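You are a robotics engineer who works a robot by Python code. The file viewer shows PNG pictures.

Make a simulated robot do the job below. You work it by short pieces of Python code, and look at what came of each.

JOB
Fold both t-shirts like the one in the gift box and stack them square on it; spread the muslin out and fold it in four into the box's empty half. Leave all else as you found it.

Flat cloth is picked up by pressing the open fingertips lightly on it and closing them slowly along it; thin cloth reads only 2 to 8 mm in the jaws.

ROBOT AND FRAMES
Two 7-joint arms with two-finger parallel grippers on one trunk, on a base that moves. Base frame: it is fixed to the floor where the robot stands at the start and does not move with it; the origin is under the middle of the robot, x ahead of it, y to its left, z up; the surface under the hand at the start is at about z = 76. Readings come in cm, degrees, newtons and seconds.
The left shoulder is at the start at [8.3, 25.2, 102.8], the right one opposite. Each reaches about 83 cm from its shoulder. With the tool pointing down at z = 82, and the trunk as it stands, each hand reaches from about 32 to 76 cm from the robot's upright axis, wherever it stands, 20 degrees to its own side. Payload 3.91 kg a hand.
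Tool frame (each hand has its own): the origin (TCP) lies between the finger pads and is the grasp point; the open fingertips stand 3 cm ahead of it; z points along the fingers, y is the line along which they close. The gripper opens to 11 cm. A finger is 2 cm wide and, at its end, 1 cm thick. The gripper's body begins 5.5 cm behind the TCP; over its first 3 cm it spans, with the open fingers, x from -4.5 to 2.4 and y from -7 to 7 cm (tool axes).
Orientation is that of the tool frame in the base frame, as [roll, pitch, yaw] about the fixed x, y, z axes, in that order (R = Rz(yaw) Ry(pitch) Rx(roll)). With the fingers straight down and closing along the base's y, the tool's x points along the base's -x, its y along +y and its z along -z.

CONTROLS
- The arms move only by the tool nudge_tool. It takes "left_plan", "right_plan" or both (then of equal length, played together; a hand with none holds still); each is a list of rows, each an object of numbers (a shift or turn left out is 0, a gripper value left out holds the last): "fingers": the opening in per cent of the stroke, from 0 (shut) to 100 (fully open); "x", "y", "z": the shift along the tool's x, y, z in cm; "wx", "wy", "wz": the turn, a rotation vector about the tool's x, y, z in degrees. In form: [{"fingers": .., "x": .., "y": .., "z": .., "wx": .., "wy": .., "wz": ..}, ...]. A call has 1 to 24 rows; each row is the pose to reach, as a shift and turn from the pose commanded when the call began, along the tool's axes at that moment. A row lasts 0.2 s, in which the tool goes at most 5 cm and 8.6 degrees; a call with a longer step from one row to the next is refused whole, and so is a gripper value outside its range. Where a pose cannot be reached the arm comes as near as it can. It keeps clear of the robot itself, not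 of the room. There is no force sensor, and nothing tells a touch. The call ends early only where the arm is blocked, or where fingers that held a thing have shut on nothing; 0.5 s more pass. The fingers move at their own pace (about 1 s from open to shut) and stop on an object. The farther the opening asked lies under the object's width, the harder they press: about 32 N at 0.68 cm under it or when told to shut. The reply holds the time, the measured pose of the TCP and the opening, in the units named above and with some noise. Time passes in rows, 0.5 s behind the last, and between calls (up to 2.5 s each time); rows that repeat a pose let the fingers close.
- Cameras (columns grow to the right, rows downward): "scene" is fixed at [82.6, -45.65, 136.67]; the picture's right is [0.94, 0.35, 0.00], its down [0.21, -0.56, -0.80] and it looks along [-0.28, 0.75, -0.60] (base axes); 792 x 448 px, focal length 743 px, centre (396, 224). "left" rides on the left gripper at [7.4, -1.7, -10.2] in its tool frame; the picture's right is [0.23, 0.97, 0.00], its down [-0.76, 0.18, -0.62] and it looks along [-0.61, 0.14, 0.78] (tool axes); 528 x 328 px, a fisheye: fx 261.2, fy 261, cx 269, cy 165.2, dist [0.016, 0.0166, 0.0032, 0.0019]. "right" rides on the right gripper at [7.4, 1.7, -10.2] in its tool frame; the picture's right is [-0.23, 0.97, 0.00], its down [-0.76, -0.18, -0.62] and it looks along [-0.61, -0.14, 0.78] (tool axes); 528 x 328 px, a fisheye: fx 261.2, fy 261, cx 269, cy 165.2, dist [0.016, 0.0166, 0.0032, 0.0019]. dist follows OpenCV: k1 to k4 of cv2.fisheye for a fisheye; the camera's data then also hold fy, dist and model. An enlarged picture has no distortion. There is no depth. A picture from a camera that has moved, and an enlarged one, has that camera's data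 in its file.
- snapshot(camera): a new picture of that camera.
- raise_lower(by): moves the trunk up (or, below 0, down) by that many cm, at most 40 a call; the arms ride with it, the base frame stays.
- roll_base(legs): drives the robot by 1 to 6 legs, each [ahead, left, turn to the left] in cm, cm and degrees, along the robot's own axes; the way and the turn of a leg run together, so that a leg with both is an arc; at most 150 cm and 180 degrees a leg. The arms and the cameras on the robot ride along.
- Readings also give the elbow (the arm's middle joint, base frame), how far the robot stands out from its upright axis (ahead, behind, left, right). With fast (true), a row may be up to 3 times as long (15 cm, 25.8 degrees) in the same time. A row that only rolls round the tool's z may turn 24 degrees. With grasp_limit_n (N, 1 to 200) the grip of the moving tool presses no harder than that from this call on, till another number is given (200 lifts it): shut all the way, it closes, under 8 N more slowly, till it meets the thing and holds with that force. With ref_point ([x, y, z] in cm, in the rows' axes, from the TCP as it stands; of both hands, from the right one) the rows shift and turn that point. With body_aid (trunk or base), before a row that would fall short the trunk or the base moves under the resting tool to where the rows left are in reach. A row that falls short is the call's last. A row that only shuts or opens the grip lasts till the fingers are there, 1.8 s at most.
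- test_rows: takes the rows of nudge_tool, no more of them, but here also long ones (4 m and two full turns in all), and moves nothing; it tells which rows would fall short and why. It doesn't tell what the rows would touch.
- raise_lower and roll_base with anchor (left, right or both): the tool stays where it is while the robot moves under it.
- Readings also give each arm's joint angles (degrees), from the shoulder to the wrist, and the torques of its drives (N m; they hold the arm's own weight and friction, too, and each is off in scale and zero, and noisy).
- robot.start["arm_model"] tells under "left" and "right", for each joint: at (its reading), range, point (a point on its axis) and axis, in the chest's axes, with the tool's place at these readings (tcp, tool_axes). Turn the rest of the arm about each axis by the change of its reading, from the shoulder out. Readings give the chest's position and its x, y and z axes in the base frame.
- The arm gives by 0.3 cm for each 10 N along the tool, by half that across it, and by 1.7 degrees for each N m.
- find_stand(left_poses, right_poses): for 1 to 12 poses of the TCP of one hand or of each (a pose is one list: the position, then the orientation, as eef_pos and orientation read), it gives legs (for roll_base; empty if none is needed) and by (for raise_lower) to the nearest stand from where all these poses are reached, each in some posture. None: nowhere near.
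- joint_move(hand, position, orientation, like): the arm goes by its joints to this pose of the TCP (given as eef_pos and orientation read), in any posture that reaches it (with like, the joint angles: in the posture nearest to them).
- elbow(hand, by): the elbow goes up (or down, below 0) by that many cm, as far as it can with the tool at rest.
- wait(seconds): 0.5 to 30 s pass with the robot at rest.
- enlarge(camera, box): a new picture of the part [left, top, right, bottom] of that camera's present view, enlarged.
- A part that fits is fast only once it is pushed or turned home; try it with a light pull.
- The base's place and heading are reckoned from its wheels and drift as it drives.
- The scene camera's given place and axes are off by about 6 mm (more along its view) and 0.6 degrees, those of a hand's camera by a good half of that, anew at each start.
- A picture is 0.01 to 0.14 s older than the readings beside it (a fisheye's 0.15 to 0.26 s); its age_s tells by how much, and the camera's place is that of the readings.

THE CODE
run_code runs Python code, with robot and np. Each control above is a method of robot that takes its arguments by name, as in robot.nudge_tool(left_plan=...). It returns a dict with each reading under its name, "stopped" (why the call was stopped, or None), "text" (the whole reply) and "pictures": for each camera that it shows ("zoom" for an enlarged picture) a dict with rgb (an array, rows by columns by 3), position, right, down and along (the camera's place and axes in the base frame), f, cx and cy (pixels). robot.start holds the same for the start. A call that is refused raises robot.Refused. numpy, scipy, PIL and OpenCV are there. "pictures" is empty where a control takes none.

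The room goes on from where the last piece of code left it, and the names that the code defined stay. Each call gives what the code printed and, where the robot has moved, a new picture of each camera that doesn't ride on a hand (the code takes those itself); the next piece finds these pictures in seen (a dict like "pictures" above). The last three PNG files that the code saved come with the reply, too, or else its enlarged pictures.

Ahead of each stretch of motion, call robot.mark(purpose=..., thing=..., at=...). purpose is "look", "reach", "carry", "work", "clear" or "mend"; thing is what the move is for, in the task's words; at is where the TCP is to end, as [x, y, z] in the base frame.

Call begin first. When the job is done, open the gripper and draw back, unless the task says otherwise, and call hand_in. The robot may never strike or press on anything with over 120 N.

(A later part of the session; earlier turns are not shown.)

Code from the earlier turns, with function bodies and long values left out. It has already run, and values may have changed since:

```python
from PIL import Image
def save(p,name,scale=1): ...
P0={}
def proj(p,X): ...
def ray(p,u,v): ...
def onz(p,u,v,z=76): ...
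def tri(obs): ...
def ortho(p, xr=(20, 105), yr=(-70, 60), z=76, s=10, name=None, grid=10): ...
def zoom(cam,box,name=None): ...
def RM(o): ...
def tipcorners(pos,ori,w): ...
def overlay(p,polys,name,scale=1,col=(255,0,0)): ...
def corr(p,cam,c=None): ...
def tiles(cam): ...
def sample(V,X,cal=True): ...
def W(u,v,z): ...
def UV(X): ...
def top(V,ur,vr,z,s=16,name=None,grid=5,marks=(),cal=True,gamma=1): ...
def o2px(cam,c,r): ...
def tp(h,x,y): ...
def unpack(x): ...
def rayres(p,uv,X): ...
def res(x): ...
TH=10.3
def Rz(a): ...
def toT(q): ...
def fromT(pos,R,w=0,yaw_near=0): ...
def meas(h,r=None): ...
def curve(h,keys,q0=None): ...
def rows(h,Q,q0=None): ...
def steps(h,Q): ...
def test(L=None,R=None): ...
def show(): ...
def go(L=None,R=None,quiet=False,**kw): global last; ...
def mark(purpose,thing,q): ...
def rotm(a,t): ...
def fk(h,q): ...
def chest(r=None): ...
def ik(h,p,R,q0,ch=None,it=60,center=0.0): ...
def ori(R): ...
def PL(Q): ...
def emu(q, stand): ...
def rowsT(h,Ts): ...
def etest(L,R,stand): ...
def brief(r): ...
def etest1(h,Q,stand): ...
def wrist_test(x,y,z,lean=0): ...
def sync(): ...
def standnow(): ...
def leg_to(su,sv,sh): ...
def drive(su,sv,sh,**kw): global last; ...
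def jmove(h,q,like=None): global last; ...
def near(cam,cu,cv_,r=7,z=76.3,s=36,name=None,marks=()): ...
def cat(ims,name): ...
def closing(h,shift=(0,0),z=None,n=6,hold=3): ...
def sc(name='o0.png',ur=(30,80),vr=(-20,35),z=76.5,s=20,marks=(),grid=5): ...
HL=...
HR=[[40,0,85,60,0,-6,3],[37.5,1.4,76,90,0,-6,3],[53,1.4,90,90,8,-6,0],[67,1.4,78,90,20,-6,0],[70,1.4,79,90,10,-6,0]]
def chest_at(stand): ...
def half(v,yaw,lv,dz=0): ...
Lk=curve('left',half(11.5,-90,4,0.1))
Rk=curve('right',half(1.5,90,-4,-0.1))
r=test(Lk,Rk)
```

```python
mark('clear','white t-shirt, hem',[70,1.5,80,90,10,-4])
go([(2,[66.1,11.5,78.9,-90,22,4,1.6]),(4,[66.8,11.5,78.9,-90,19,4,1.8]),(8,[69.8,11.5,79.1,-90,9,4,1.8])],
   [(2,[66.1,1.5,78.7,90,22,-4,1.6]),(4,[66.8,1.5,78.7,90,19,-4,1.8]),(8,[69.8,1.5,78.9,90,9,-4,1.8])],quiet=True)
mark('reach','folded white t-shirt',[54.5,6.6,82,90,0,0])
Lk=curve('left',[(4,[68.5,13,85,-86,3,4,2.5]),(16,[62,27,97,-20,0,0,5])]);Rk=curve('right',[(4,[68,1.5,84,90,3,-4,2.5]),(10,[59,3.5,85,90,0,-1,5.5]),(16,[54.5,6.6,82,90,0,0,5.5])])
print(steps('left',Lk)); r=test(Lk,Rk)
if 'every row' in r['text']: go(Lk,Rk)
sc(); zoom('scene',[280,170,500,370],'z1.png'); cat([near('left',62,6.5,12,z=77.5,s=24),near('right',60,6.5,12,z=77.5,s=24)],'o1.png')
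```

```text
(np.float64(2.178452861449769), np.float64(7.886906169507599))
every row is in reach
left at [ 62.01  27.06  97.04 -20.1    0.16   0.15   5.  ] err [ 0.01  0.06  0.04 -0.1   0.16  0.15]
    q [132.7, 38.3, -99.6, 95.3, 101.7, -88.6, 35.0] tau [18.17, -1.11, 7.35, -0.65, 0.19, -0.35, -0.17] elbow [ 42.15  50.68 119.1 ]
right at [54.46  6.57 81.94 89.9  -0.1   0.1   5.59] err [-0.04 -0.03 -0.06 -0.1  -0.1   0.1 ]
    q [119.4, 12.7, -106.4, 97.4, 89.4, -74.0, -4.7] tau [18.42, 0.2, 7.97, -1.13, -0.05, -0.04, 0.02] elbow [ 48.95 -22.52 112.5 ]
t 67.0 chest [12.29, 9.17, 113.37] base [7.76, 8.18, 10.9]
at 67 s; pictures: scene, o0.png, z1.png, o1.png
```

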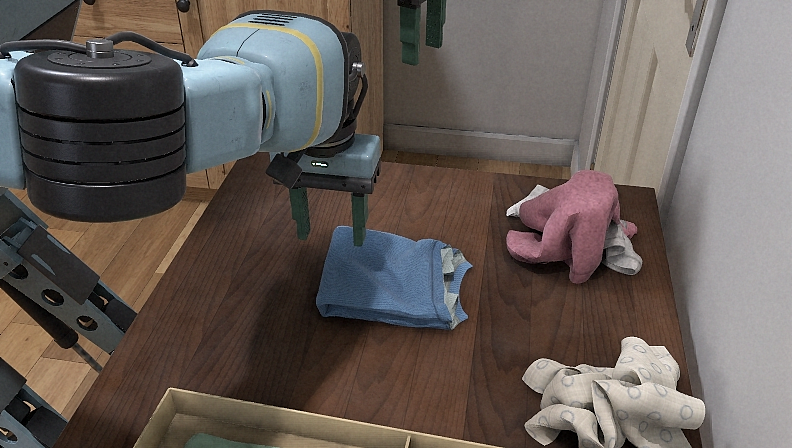

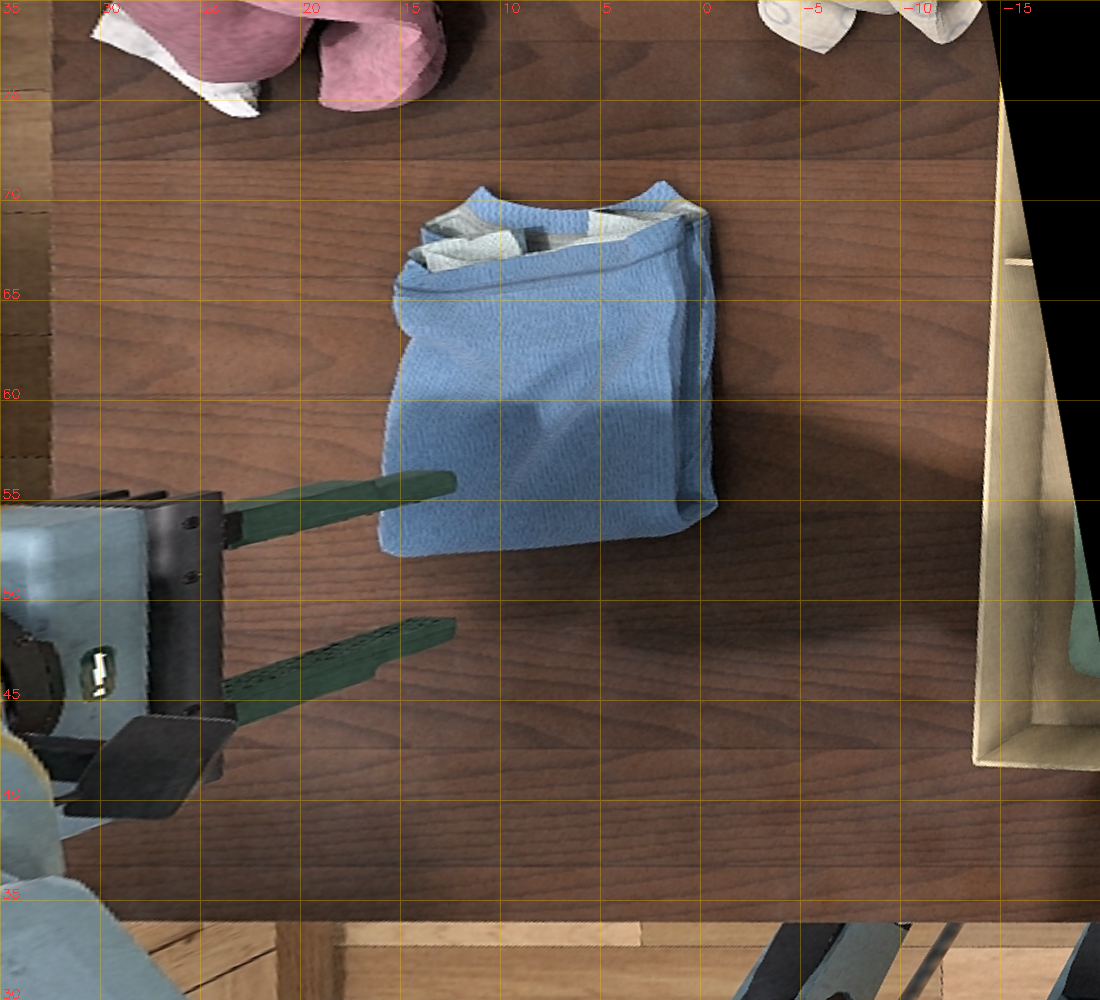

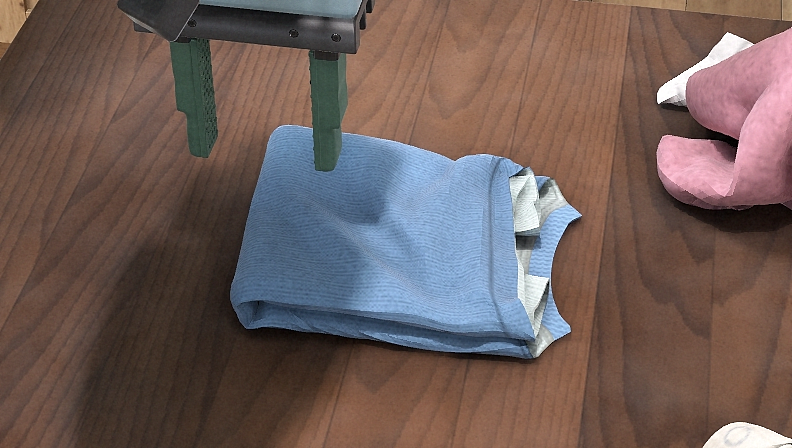

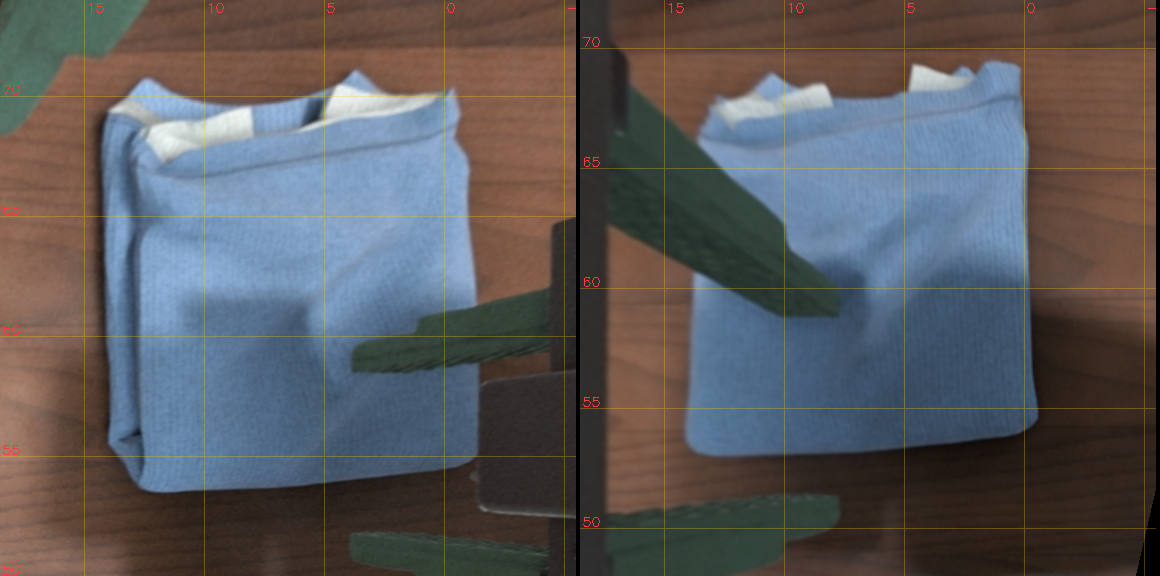

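```python
CR=np.array([[55,6.7,76,90,0,0,0],[60,6.7,98,90,0,0,0],[62,-10,99,0,0,0,0],[64,-27,95,-92,0,0,0],[57,-26.7,88,-92,-15,0,0],[48.8,-26.5,80,-92,-30,0,0],[45,-26.4,81,-92,-20,0,0]])
r=test(None,CR)
go(None,[(5,[54.85,6.7,77.6,90,0,0,4.6]),(9,[54.85,6.7,76.0,90,0,0,4.6])])
cat([near('right',56,6.5,8,z=77,s=30),zoom('scene',[300,220,420,340])['rgb']],'o1.png')
```

```text
right hand would fall short: row 4, 5, 6, 7 (row 4: joint 7 at its end (1 is at the shoulder); short by 3.4 cm and 53.0 degrees; the last pose is in reach with the trunk moved by 5.0 cm; with body_aid the robot looks for a place from which the rows are in reach)
left at [ 61.96  27.03  97.03 -20.3    0.13   0.06   5.  ] err [-0.04  0.03  0.03 -0.3   0.13  0.06]
    q [132.7, 38.3, -99.6, 95.3, 101.7, -88.7, 35.0] tau [17.95, -0.95, 7.24, -0.8, 0.2, -0.28, -0.05] elbow [ 42.15  50.68 119.1 ]
right at [54.87  6.73 76.28 89.9  -0.4   0.1   4.56] err [ 0.02  0.03  0.28 -0.1  -0.4   0.1 ]
    q [114.1, 10.8, -110.0, 92.9, 84.6, -69.6, -5.5] tau [16.05, -0.56, 5.63, -0.17, -0.19, 0.27, 0.07] elbow [ 48.94 -21.5  109.2 ]
t 69.1 chest [12.22, 9.13, 113.35] base [7.76, 8.18, 10.9]
at 69 s; pictures: scene, o1.png
```

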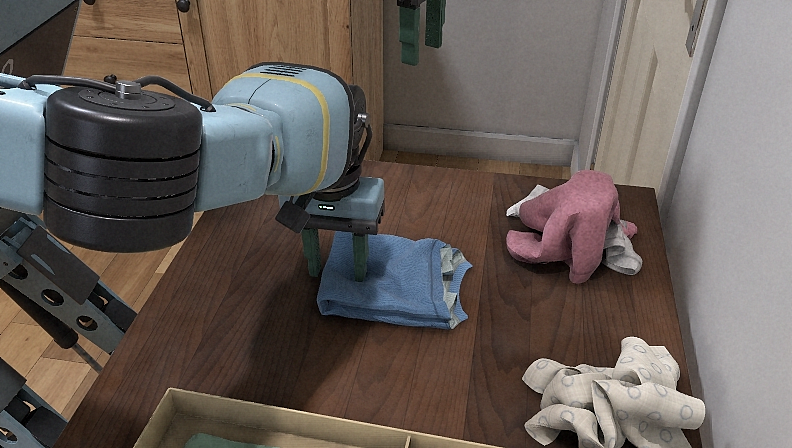

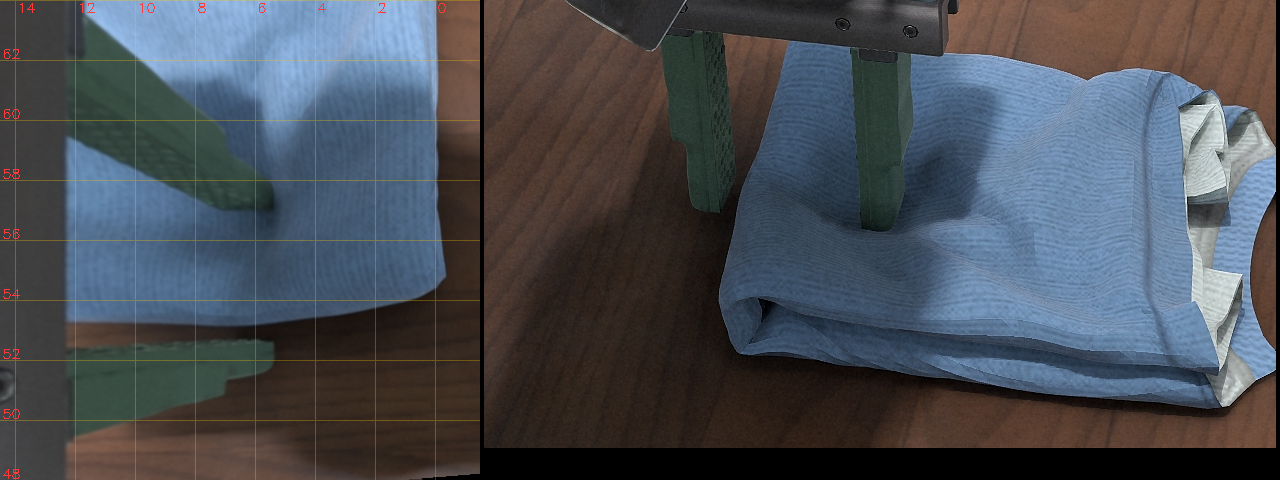

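```python
CR[3:,3]=-85
r=test(None,CR)
if 'every row' in r['text']:
    go(None,closing('right',(1.7,0),n=8))
    cat([near('right',56,6.5,8,z=77,s=30),zoom('scene',[300,220,420,340])['rgb']],'o1.png')
```

```text
every row is in reach
left at [ 61.91  27.04  97.04 -20.3    0.13   0.06   5.  ] err [-0.09  0.04  0.04 -0.3   0.13  0.06]
    q [132.8, 38.3, -99.6, 95.4, 101.7, -88.7, 35.1] tau [18.1, -1.31, 7.34, -1.33, 0.32, -0.28, -0.03] elbow [ 42.15  50.68 119.1 ]
right at [56.44  6.71 76.35 89.9  -0.1  -0.2   0.62] err [-0.11  0.01  0.35 -0.1  -0.1  -0.2 ]
    q [113.7, 10.6, -109.2, 89.2, 85.9, -69.9, -9.2] tau [16.39, 0.15, 5.93, -1.7, -0.43, 0.06, 0.08] elbow [ 48.89 -21.29 108.99]
t 71.3 chest [12.22, 9.14, 113.34] base [7.76, 8.18, 10.9]
at 71 s; pictures: scene, o1.png
```

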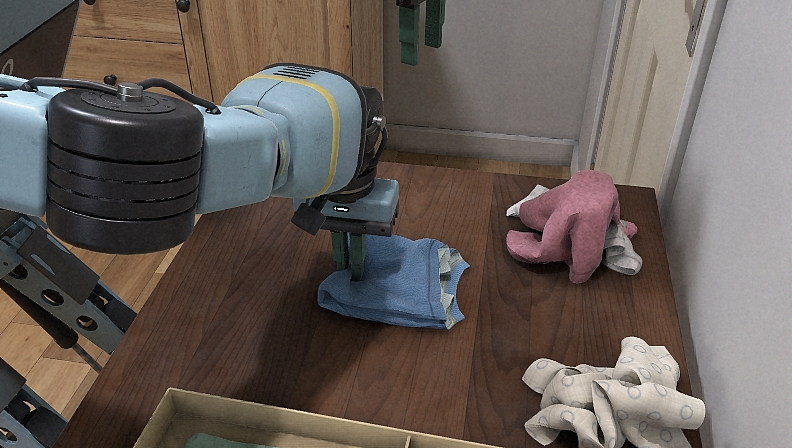

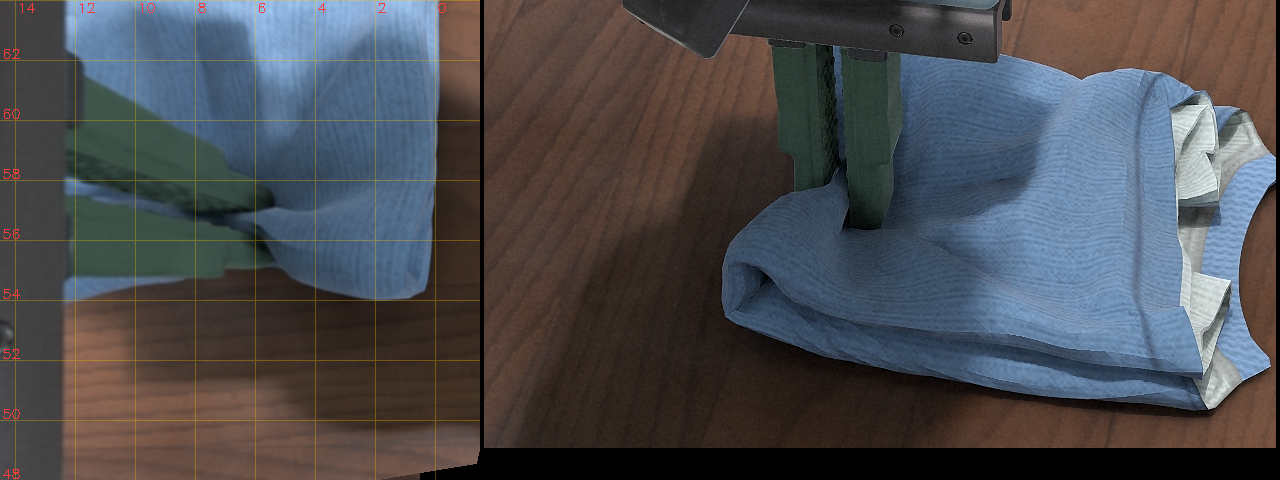

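```python
mark('carry','folded white t-shirt',[64,-27,96,-92,0,0])
go(None,[(4,[57.3,6.7,80,90,0,0,0]),(10,[61,6.7,89,90,0,0,0]),(15,[63,6.0,96,86,0,0,0])])
zoom('scene',[290,90,520,330],'z1.png'); zoom('left',[0,0,300,200],'z2.png'); zoom('right',[100,0,430,220],'z3.png');
```

```text
left at [ 61.97  27.04  97.02 -20.3    0.16   0.15   5.  ] err [-0.03  0.04  0.02 -0.3   0.16  0.15]
    q [132.8, 38.3, -99.5, 95.4, 101.8, -88.7, 35.1] tau [18.16, -0.51, 6.94, -1.02, 0.24, -0.31, -0.24] elbow [ 42.15  50.68 119.1 ]
right at [62.98  5.99 96.04 86.1   0.09 -0.11  0.43] err [-0.02 -0.01  0.04  0.1   0.09 -0.11]
    q [130.0, 10.7, -97.7, 78.5, 102.8, -87.0, -18.8] tau [20.18, 1.33, 8.36, -2.62, -0.09, -0.12, 0.02] elbow [ 48.48 -21.3  118.89]
t 74.7 chest [12.29, 9.15, 113.32] base [7.76, 8.18, 10.9]
at 75 s; pictures: scene, z1.png, z2.png, z3.png
```

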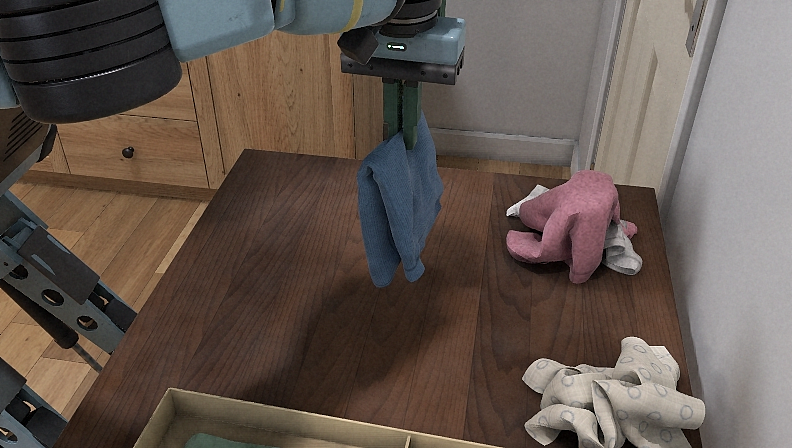

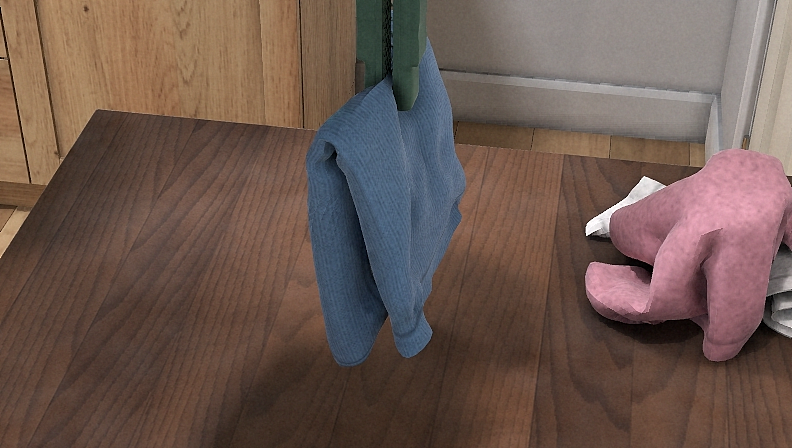

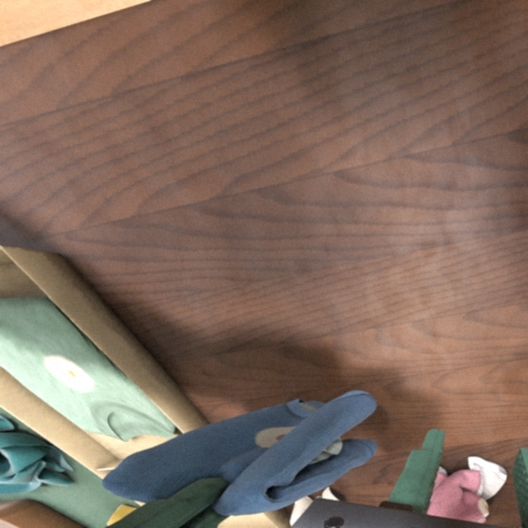

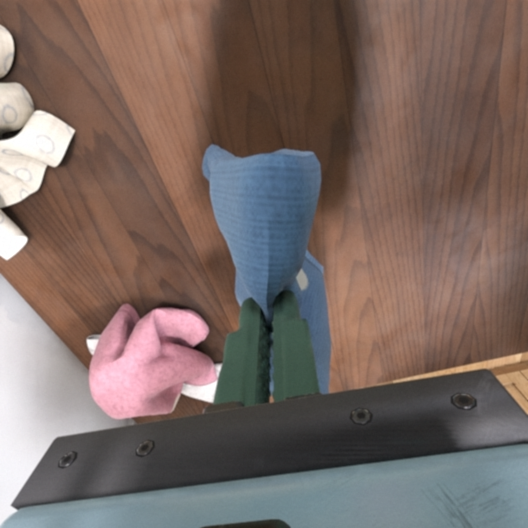

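```python
def onv(p,px,py,v):
    d=ray(p,px,py); o=UV(p['position']); d=Rz(-TH)@d; return o+d*(v-o[1])/d[1]
def onu(p,px,py,u):
    d=ray(p,px,py); o=UV(p['position']); d=Rz(-TH)@d; return o+d*(u-o[0])/d[0]
SC=corr(P0['scene'],'scene')
print(onv(SC,381,288,0.5),onv(SC,414,282,0.5),onv(SC,366,160,-1))
Rk=curve('right',[(6,[63,2,99.5,55,0,0,0]),(16,[63,-18,100,-45,0,0,0]),(24,[63,-27,99,-91,0,0,0])])
print(steps('right',Rk)); r=test(None,Rk)
if 'every row' in r['text']: go(None,Rk,fast=True)
Va={c:tiles(c) for c in ['left','right']}
top(Va['right'],(38,75),(-45,-10),78,s=24,name='o0.png'); zoom('scene',[250,180,600,448],'z1.png'); zoom('left',[0,60,160,220],'z2.png');
```

```text
[61.25  0.5  80.64] [64.91  0.5  82.1 ] [60.24 -1.   98.13]
(np.float64(2.411233279549713), np.float64(11.501715996548064))
every row is in reach
left at [ 61.97  27.04  97.01 -20.2    0.16   0.15   5.  ] err [-0.03  0.04  0.01 -0.2   0.16  0.15]
    q [132.8, 38.3, -99.6, 95.4, 101.7, -88.7, 35.1] tau [17.88, -1.58, 7.2, -1.27, 0.2, -0.34, -0.05] elbow [ 42.15  50.68 119.1 ]
right at [ 62.98 -27.04  99.02 -91.1   -0.    -0.1    0.38] err [-0.02 -0.04  0.02 -0.1  -0.   -0.1 ]
    q [147.0, 52.2, -117.1, 92.2, 107.4, -86.1, 127.0] tau [17.39, -4.0, 8.6, -2.5, 0.0, -0.19, 0.12] elbow [ 36.44 -42.82 122.2 ]
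t 82.0 chest [12.29, 9.14, 113.36] base [7.76, 8.18, 10.9]
at 83 s; pictures: scene, o0.png, z1.png, z2.png
```

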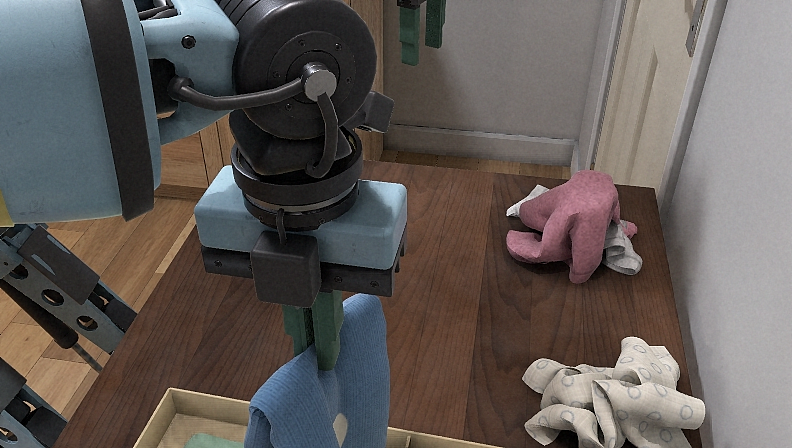

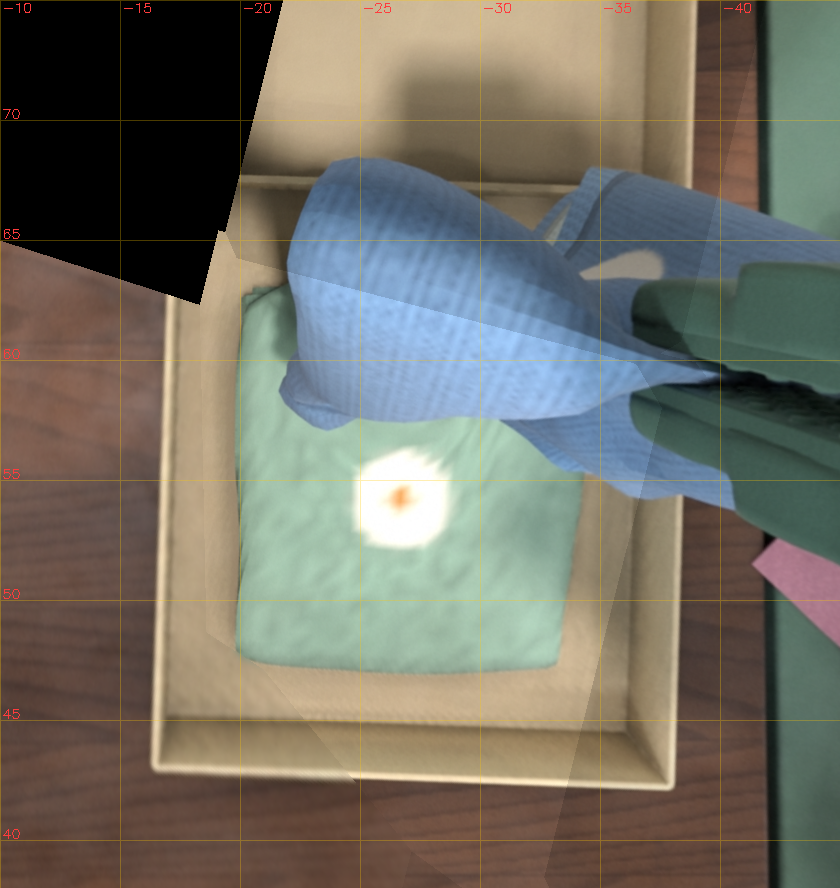

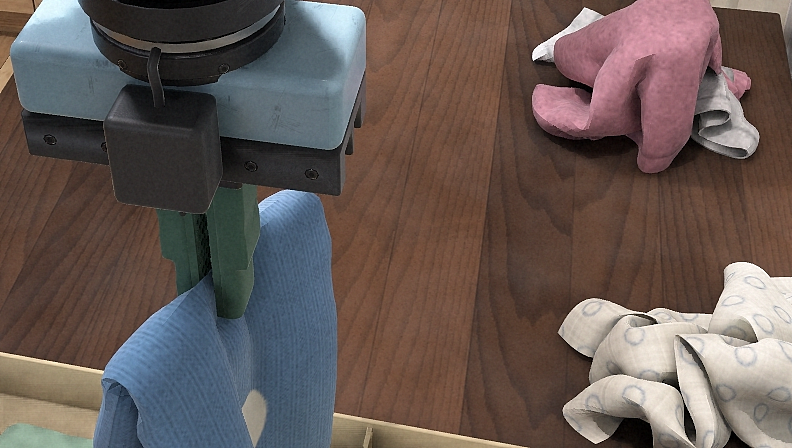

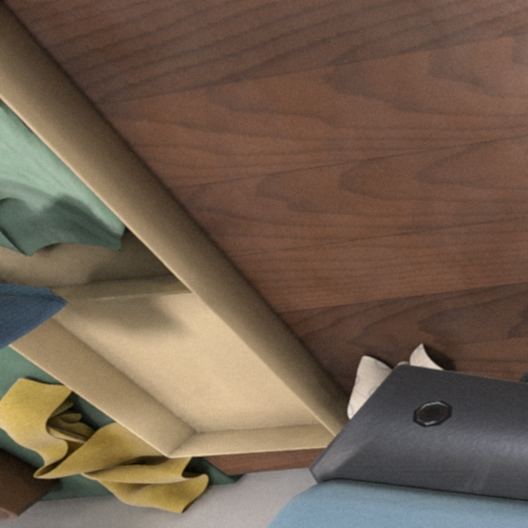

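```python
mark('carry','folded white t-shirt onto the model',[47.6,-26.5,80.4,-92,-38,0])
Rk=curve('right',[(4,[62,-27,95.3,-92,-3,0,0]),(9,[57.5,-26.9,91.8,-92,-13,0,0]),(14,[52.2,-26.7,87.2,-92,-25,0,0]),(19,[48.7,-26.55,83,-92,-34,0,0]),(23,[47.6,-26.5,80.4,-92,-38,0,0])])
print(steps('right',Rk)); r=test(None,Rk)
if 'every row' in r['text']: go(None,Rk)
Va={c:tiles(c) for c in ['left','right']}
cat([top(Va['right'],(38,75),(-42,-12),79,s=22),top(Va['left'],(38,75),(-42,-12),79,s=22)],'o0.png'); zoom('right',[100,0,430,220],'z1.png'); zoom('left',[0,0,160,160],'z2.png');
```

```text
(np.float64(1.6099364187710539), np.float64(2.5346493506493495))
right hand would fall short: row 18, 19, 20, 21, 22, 23 (row 18: joint 4 at its end (1 is at the shoulder); short by 0.7 cm and 1.0 degrees; the last pose is in reach with the trunk moved by 5.0 cm; with body_aid the robot looks for a place from which the rows are in reach)
at 83 s; pictures: scene, o0.png, z1.png, z2.png
```

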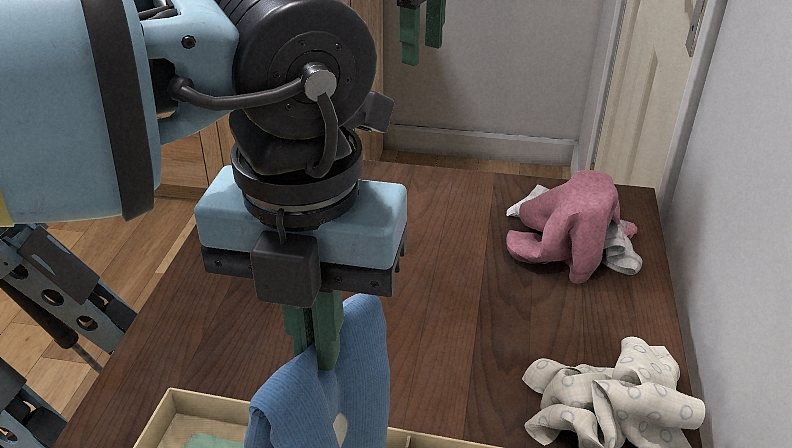

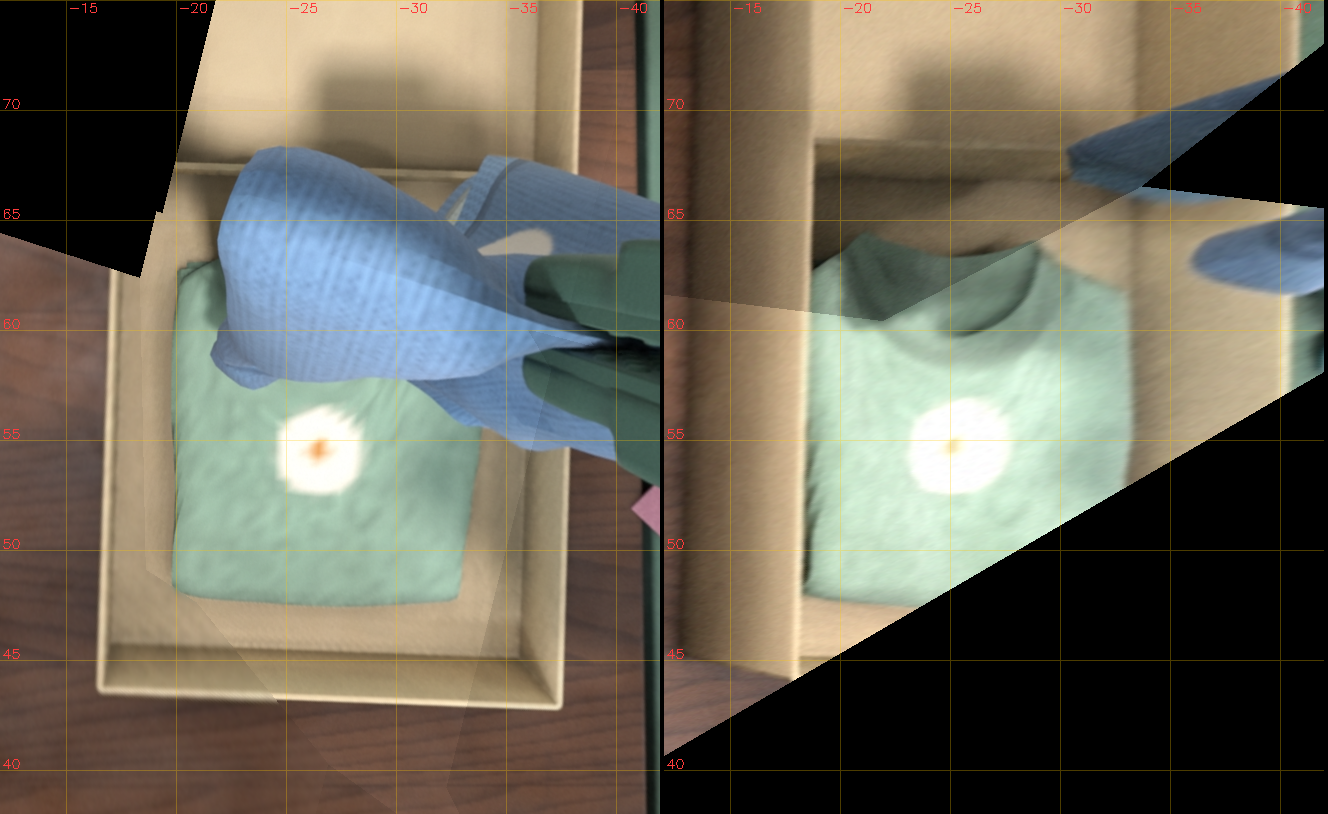

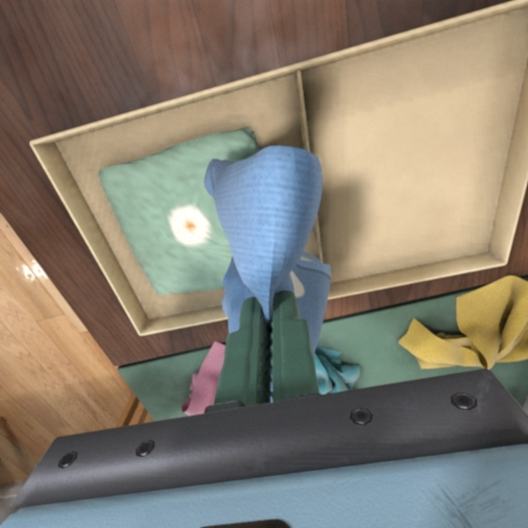

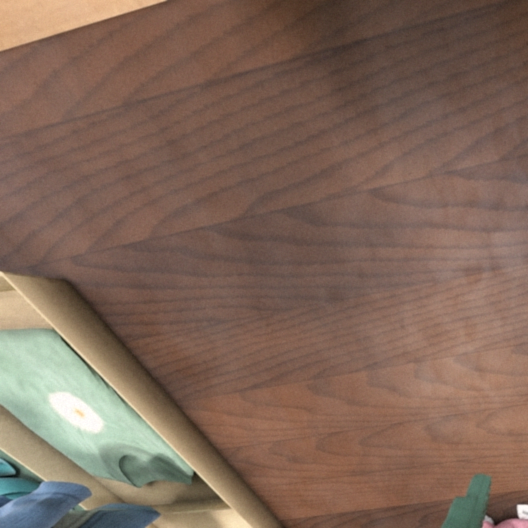

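```python
for ln in (33,30,27,24):
    Rk=curve('right',[(4,[61,-27,95.3,-92,-3,0,0]),(9,[56.8,-26.9,91.6,-92,-11,0,0]),(14,[52.0,-26.7,87.0,-92,-0.65*ln,0,0]),(19,[48.7,-26.55,83,-92,-0.9*ln,0,0]),(23,[47.6,-26.5,80.3,-92,-ln,0,0])])
    r=test(None,Rk)
    if 'every row' in r['text']: go(None,Rk); break
Va={c:tiles(c) for c in ['left','right']}
cat([top(Va['right'],(38,75),(-42,-12),79.5,s=22),top(Va['left'],(38,75),(-42,-12),79.5,s=22)],'o0.png'); zoom('right',[100,0,430,220],'z1.png'); zoom('left',[0,0,160,160],'z2.png');
```

```text
right hand would fall short: row 21, 22 (row 21: joint 4 at its end (1 is at the shoulder); short by 1.0 cm and 1.0 degrees; the last pose is in reach with the trunk moved by 5.0 cm; with body_aid the robot looks for a place from which the rows are in reach)
every row is in reach
left at [ 61.96  27.04  97.02 -20.3    0.16   0.15   5.  ] err [-0.04  0.04  0.02 -0.3   0.16  0.15]
    q [132.8, 38.3, -99.5, 95.4, 101.8, -88.7, 35.1] tau [18.44, -0.7, 6.95, -0.84, 0.26, -0.3, -0.02] elbow [ 42.15  50.68 119.1 ]
right at [ 47.55 -26.53  80.31 -91.79 -29.92  -0.22   0.38] err [-0.05 -0.03  0.01  0.21  0.08 -0.22]
    q [115.4, 84.8, -120.7, 143.5, 31.3, -60.7, 168.7] tau [7.25, 0.49, 6.14, 2.09, -0.5, 0.1, 0.06] elbow [ 21.71 -51.21 110.61]
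t 87.9 chest [12.29, 9.14, 113.32] base [7.76, 8.18, 10.9]
at 88 s; pictures: scene, o0.png, z1.png, z2.png
```

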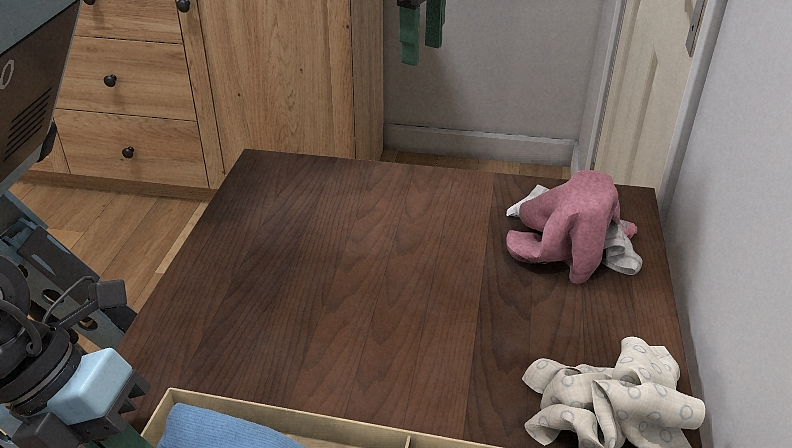

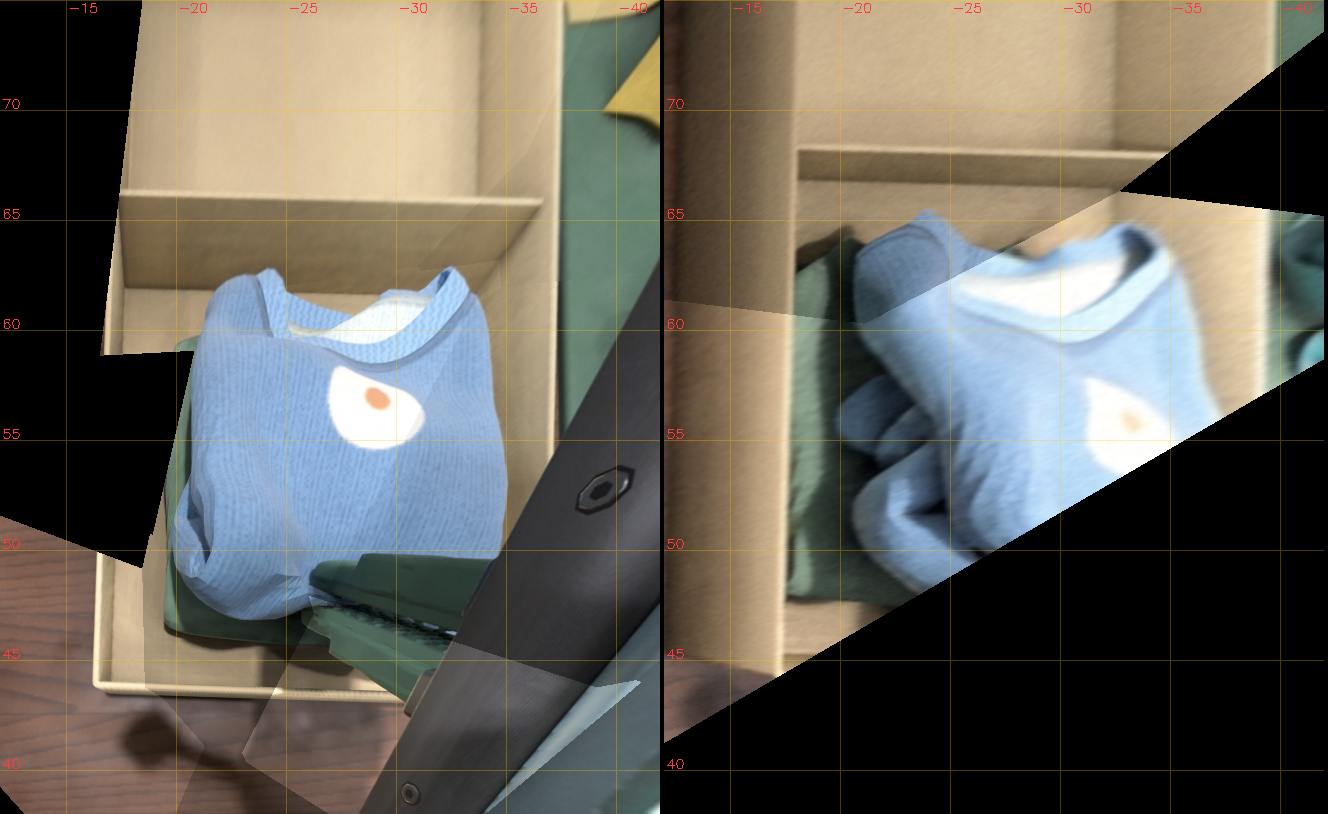

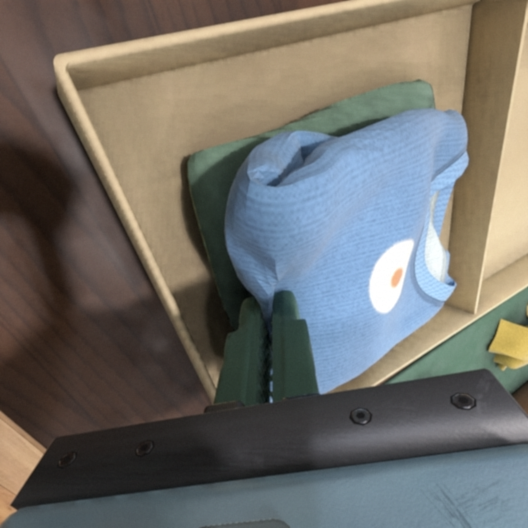

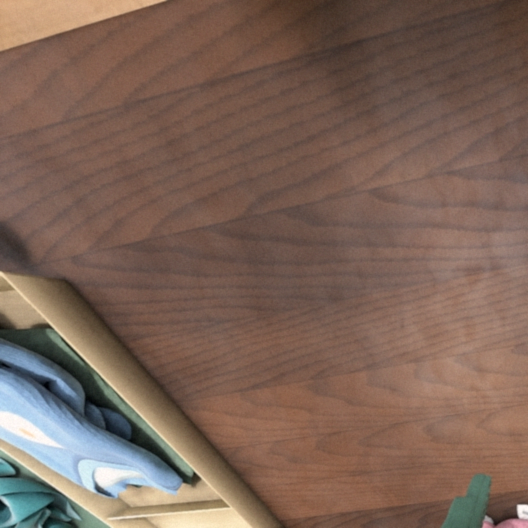

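```python
def zoomat(cam,X,r,name=None):
    base=robot.snapshot(camera=cam)['pictures'][cam]; c=corr(base,cam); X=W(*X); p=proj(c,X)
    k=base['f']*r/np.linalg.norm(X-c['position']); h,w=base['rgb'].shape[:2]
    box=[np.clip(p[0]-k,0,w-12),np.clip(p[1]-k,0,h-12),np.clip(p[0]+k,12,w),np.clip(p[1]+k,12,h)]
    z=zoom(cam,box,name); return corr(z,cam)
zl=zoom('left',[0,100,60,175]); save(zl,'z1.png',2)
zr=zoom('right',[220,30,400,210]); save(zr,'z2.png',2)
zoom('scene',[140,370,340,448],'z3.png');
```

```text
at 88 s; pictures: z1.png, z2.png, z3.png
```

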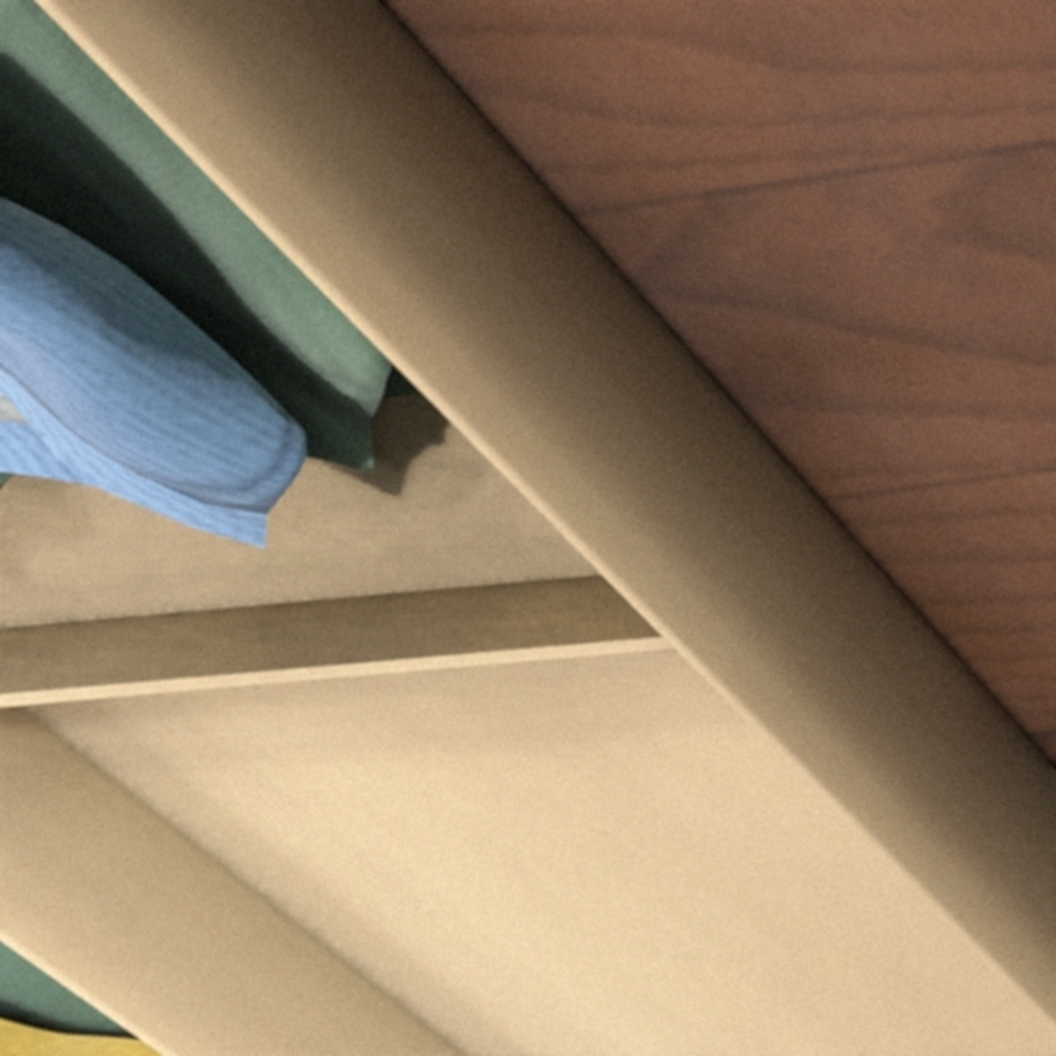

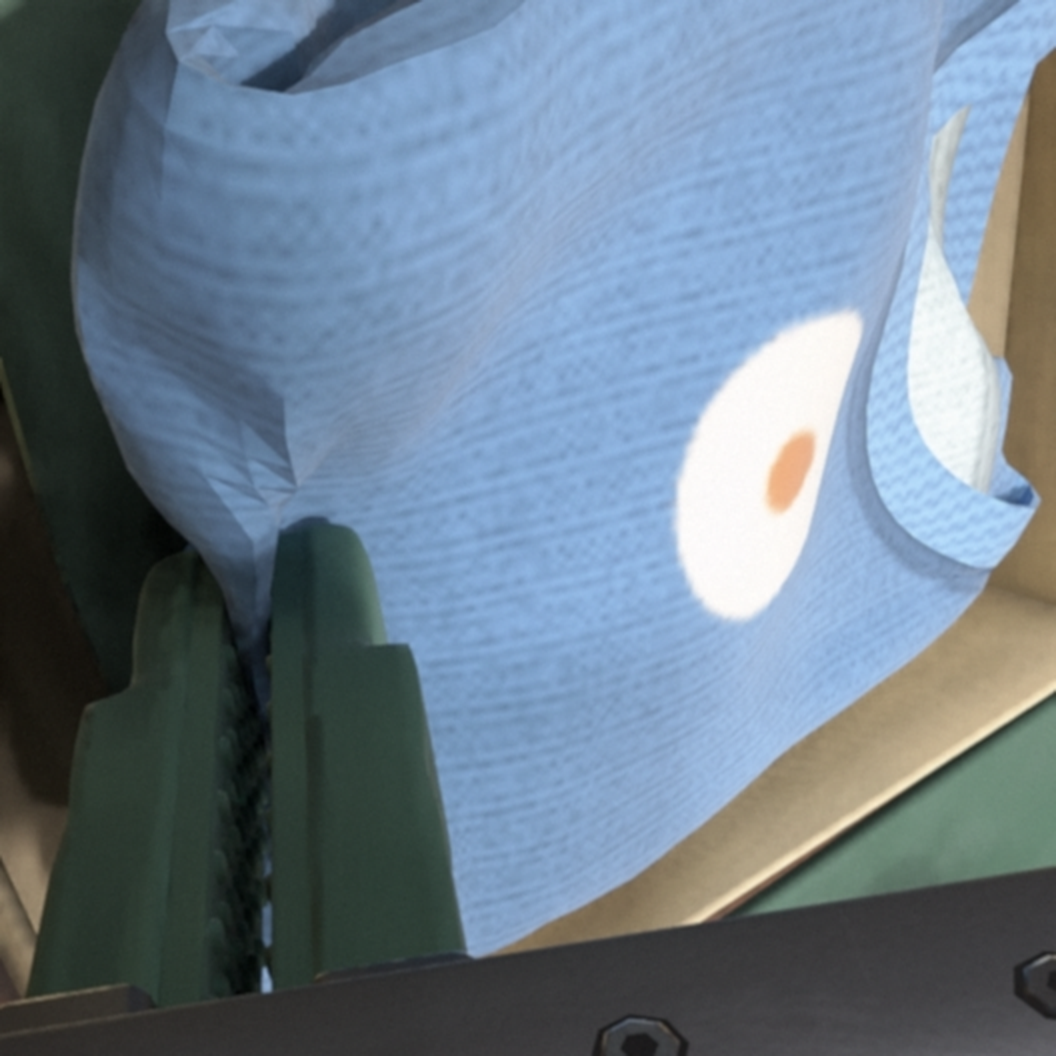

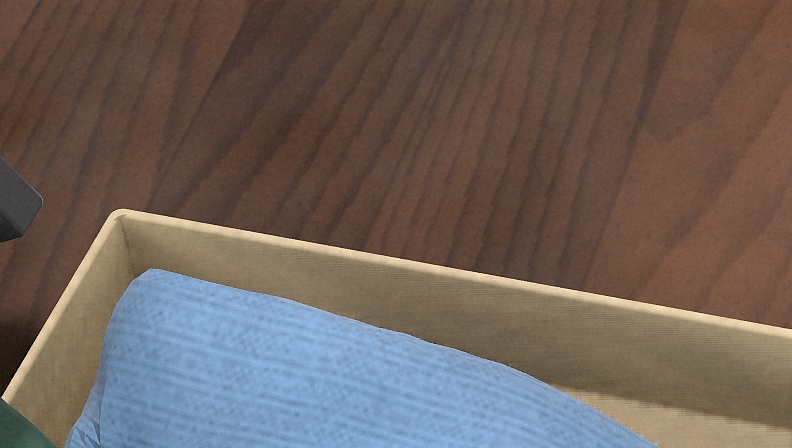

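```python
mark('mend','folded white t-shirt',[72,-27.3,98,-92,0,0])
Rk=curve('right',[(5,[49.5,-26.6,85,-92,-22,0,0]),(11,[56,-26.8,95,-92,-10,0,0]),(16,[64,-27,99.5,-92,-2,0,0]),(22,[72,-27.3,98.5,-92,0,0,0])])
Lk=curve('left',[(22,[58,4,90,-85,0,32,9])])
print(steps('left',Lk),steps('right',Rk)); r=test(Lk,Rk)
if 'every row' in r['text']: go(Lk,Rk)
z_=zoom('left',[150,60,400,260]); Image.fromarray(z_['rgb'][::-1,::-1]).resize((1056,1056),Image.LANCZOS).save('z1.png'); zoom('right',[100,0,430,220],'z2.png');
```

```text
(np.float64(1.5653869486702923), np.float64(4.92592507392135)) (np.float64(2.3232557541304772), np.float64(2.125744966442957))
every row is in reach
left at [ 57.98   4.03  89.99 -84.98  -0.02  31.93   8.99] err [-0.02  0.03 -0.01  0.02 -0.02 -0.07]
    q [112.9, 25.8, -90.2, 99.6, 95.5, -58.0, -14.8] tau [18.19, 0.04, 7.52, 0.54, 0.32, 0.24, -0.1] elbow [ 46.25  44.15 109.8 ]
right at [ 72.04 -27.25  98.52 -92.2   -0.3    0.11   0.38] err [ 0.04  0.05  0.02 -0.2  -0.3   0.11]
    q [131.3, 39.9, -100.2, 64.3, 99.7, -92.9, 116.5] tau [20.5, -1.39, 7.91, -1.47, -0.07, -0.06, 0.02] elbow [ 42.76 -37.13 118.4 ]
t 92.6 chest [12.3, 9.16, 113.45] base [7.76, 8.18, 10.9]
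at 94 s; pictures: scene, z1.png, z2.png
```

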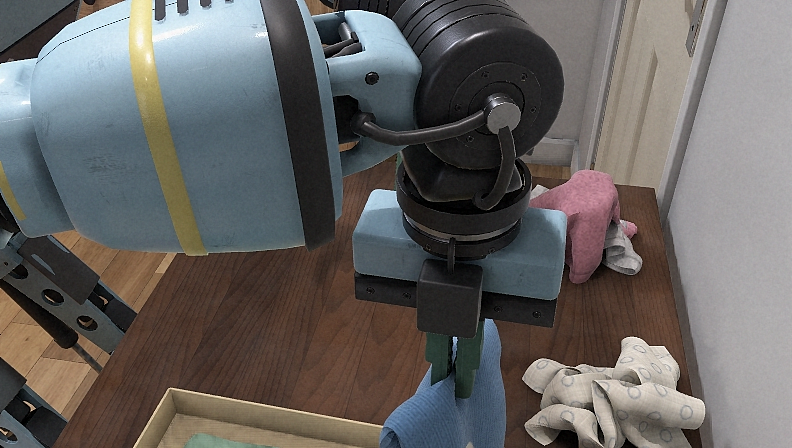

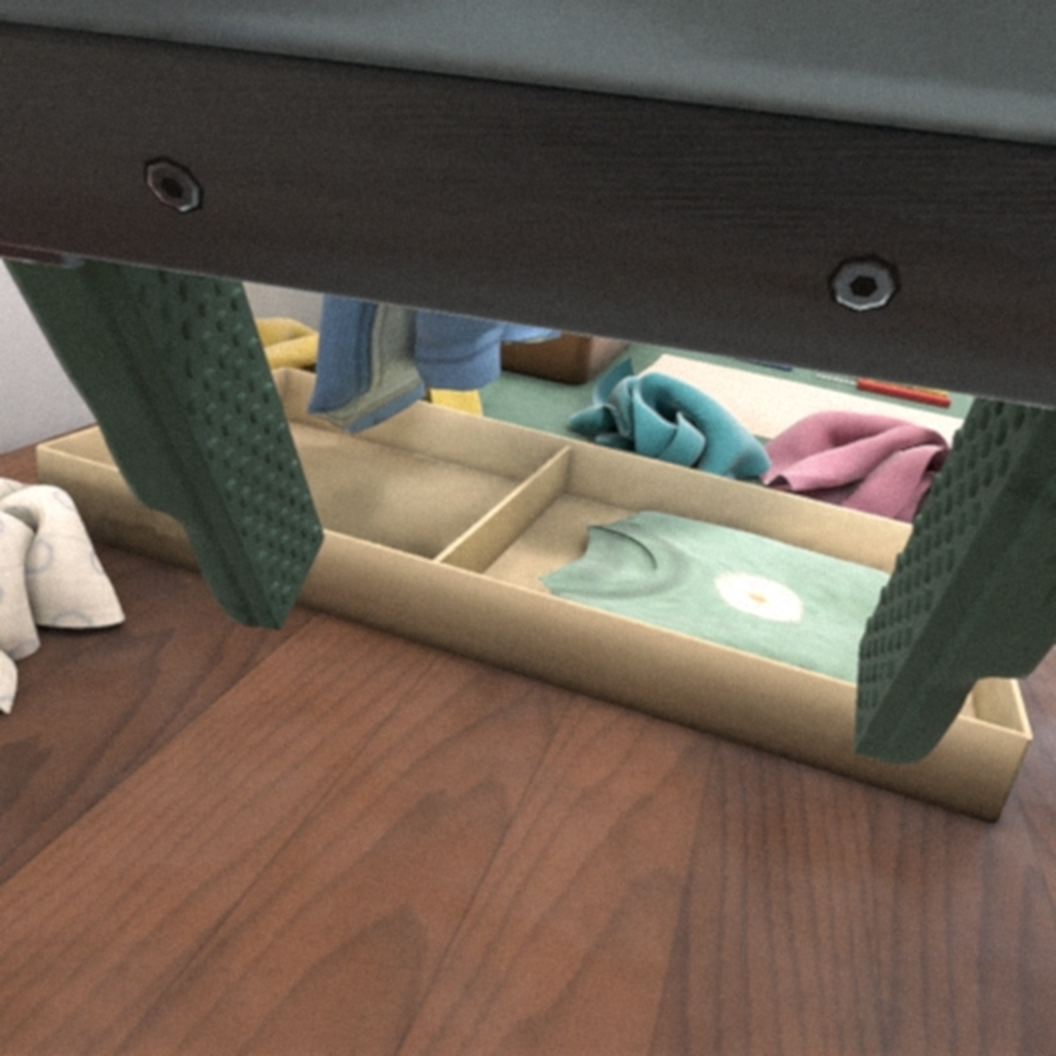

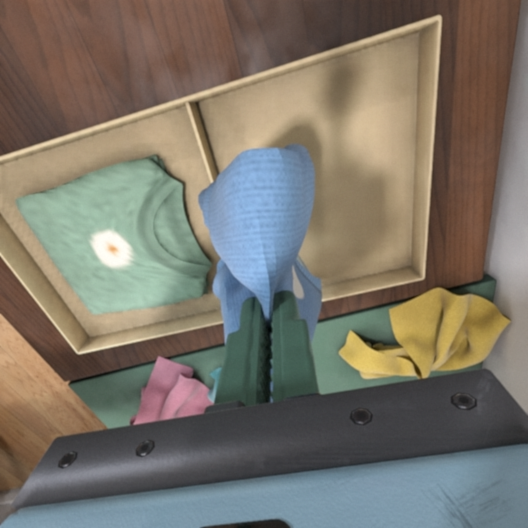

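```python
zc_=corr(z_,'left')
def un(px,py,n=528,k=2): return (n-1-px/k,n-1-py/k)
print('shoulder',onv(zc_,*un(312,412),-21),'collar',onv(zc_,*un(352,433),-23),'hem',onv(zc_,*un(430,386),-21),onv(zc_,*un(497,380),-21),'hem far',onv(zc_,*un(555,335),-33))
print('divider',onv(zc_,*un(440,558),-17.5),onv(zc_,*un(568,447),-37))
z2_=zoom('left',[275,150,345,200]); Image.fromarray(z2_['rgb'][::-1,::-1]).resize((1056,1056),Image.LANCZOS).save('z1.png')
```

```text
shoulder [ 75.93 -21.    83.52] collar [ 74.81 -23.    82.27] hem [ 70.43 -21.    86.03] [ 67.46 -21.    86.99] hem far [ 68.27 -33.    86.95]
divider [ 67.71 -17.5   79.89] [ 67.31 -37.    79.66]
at 94 s; pictures: z1.png
```

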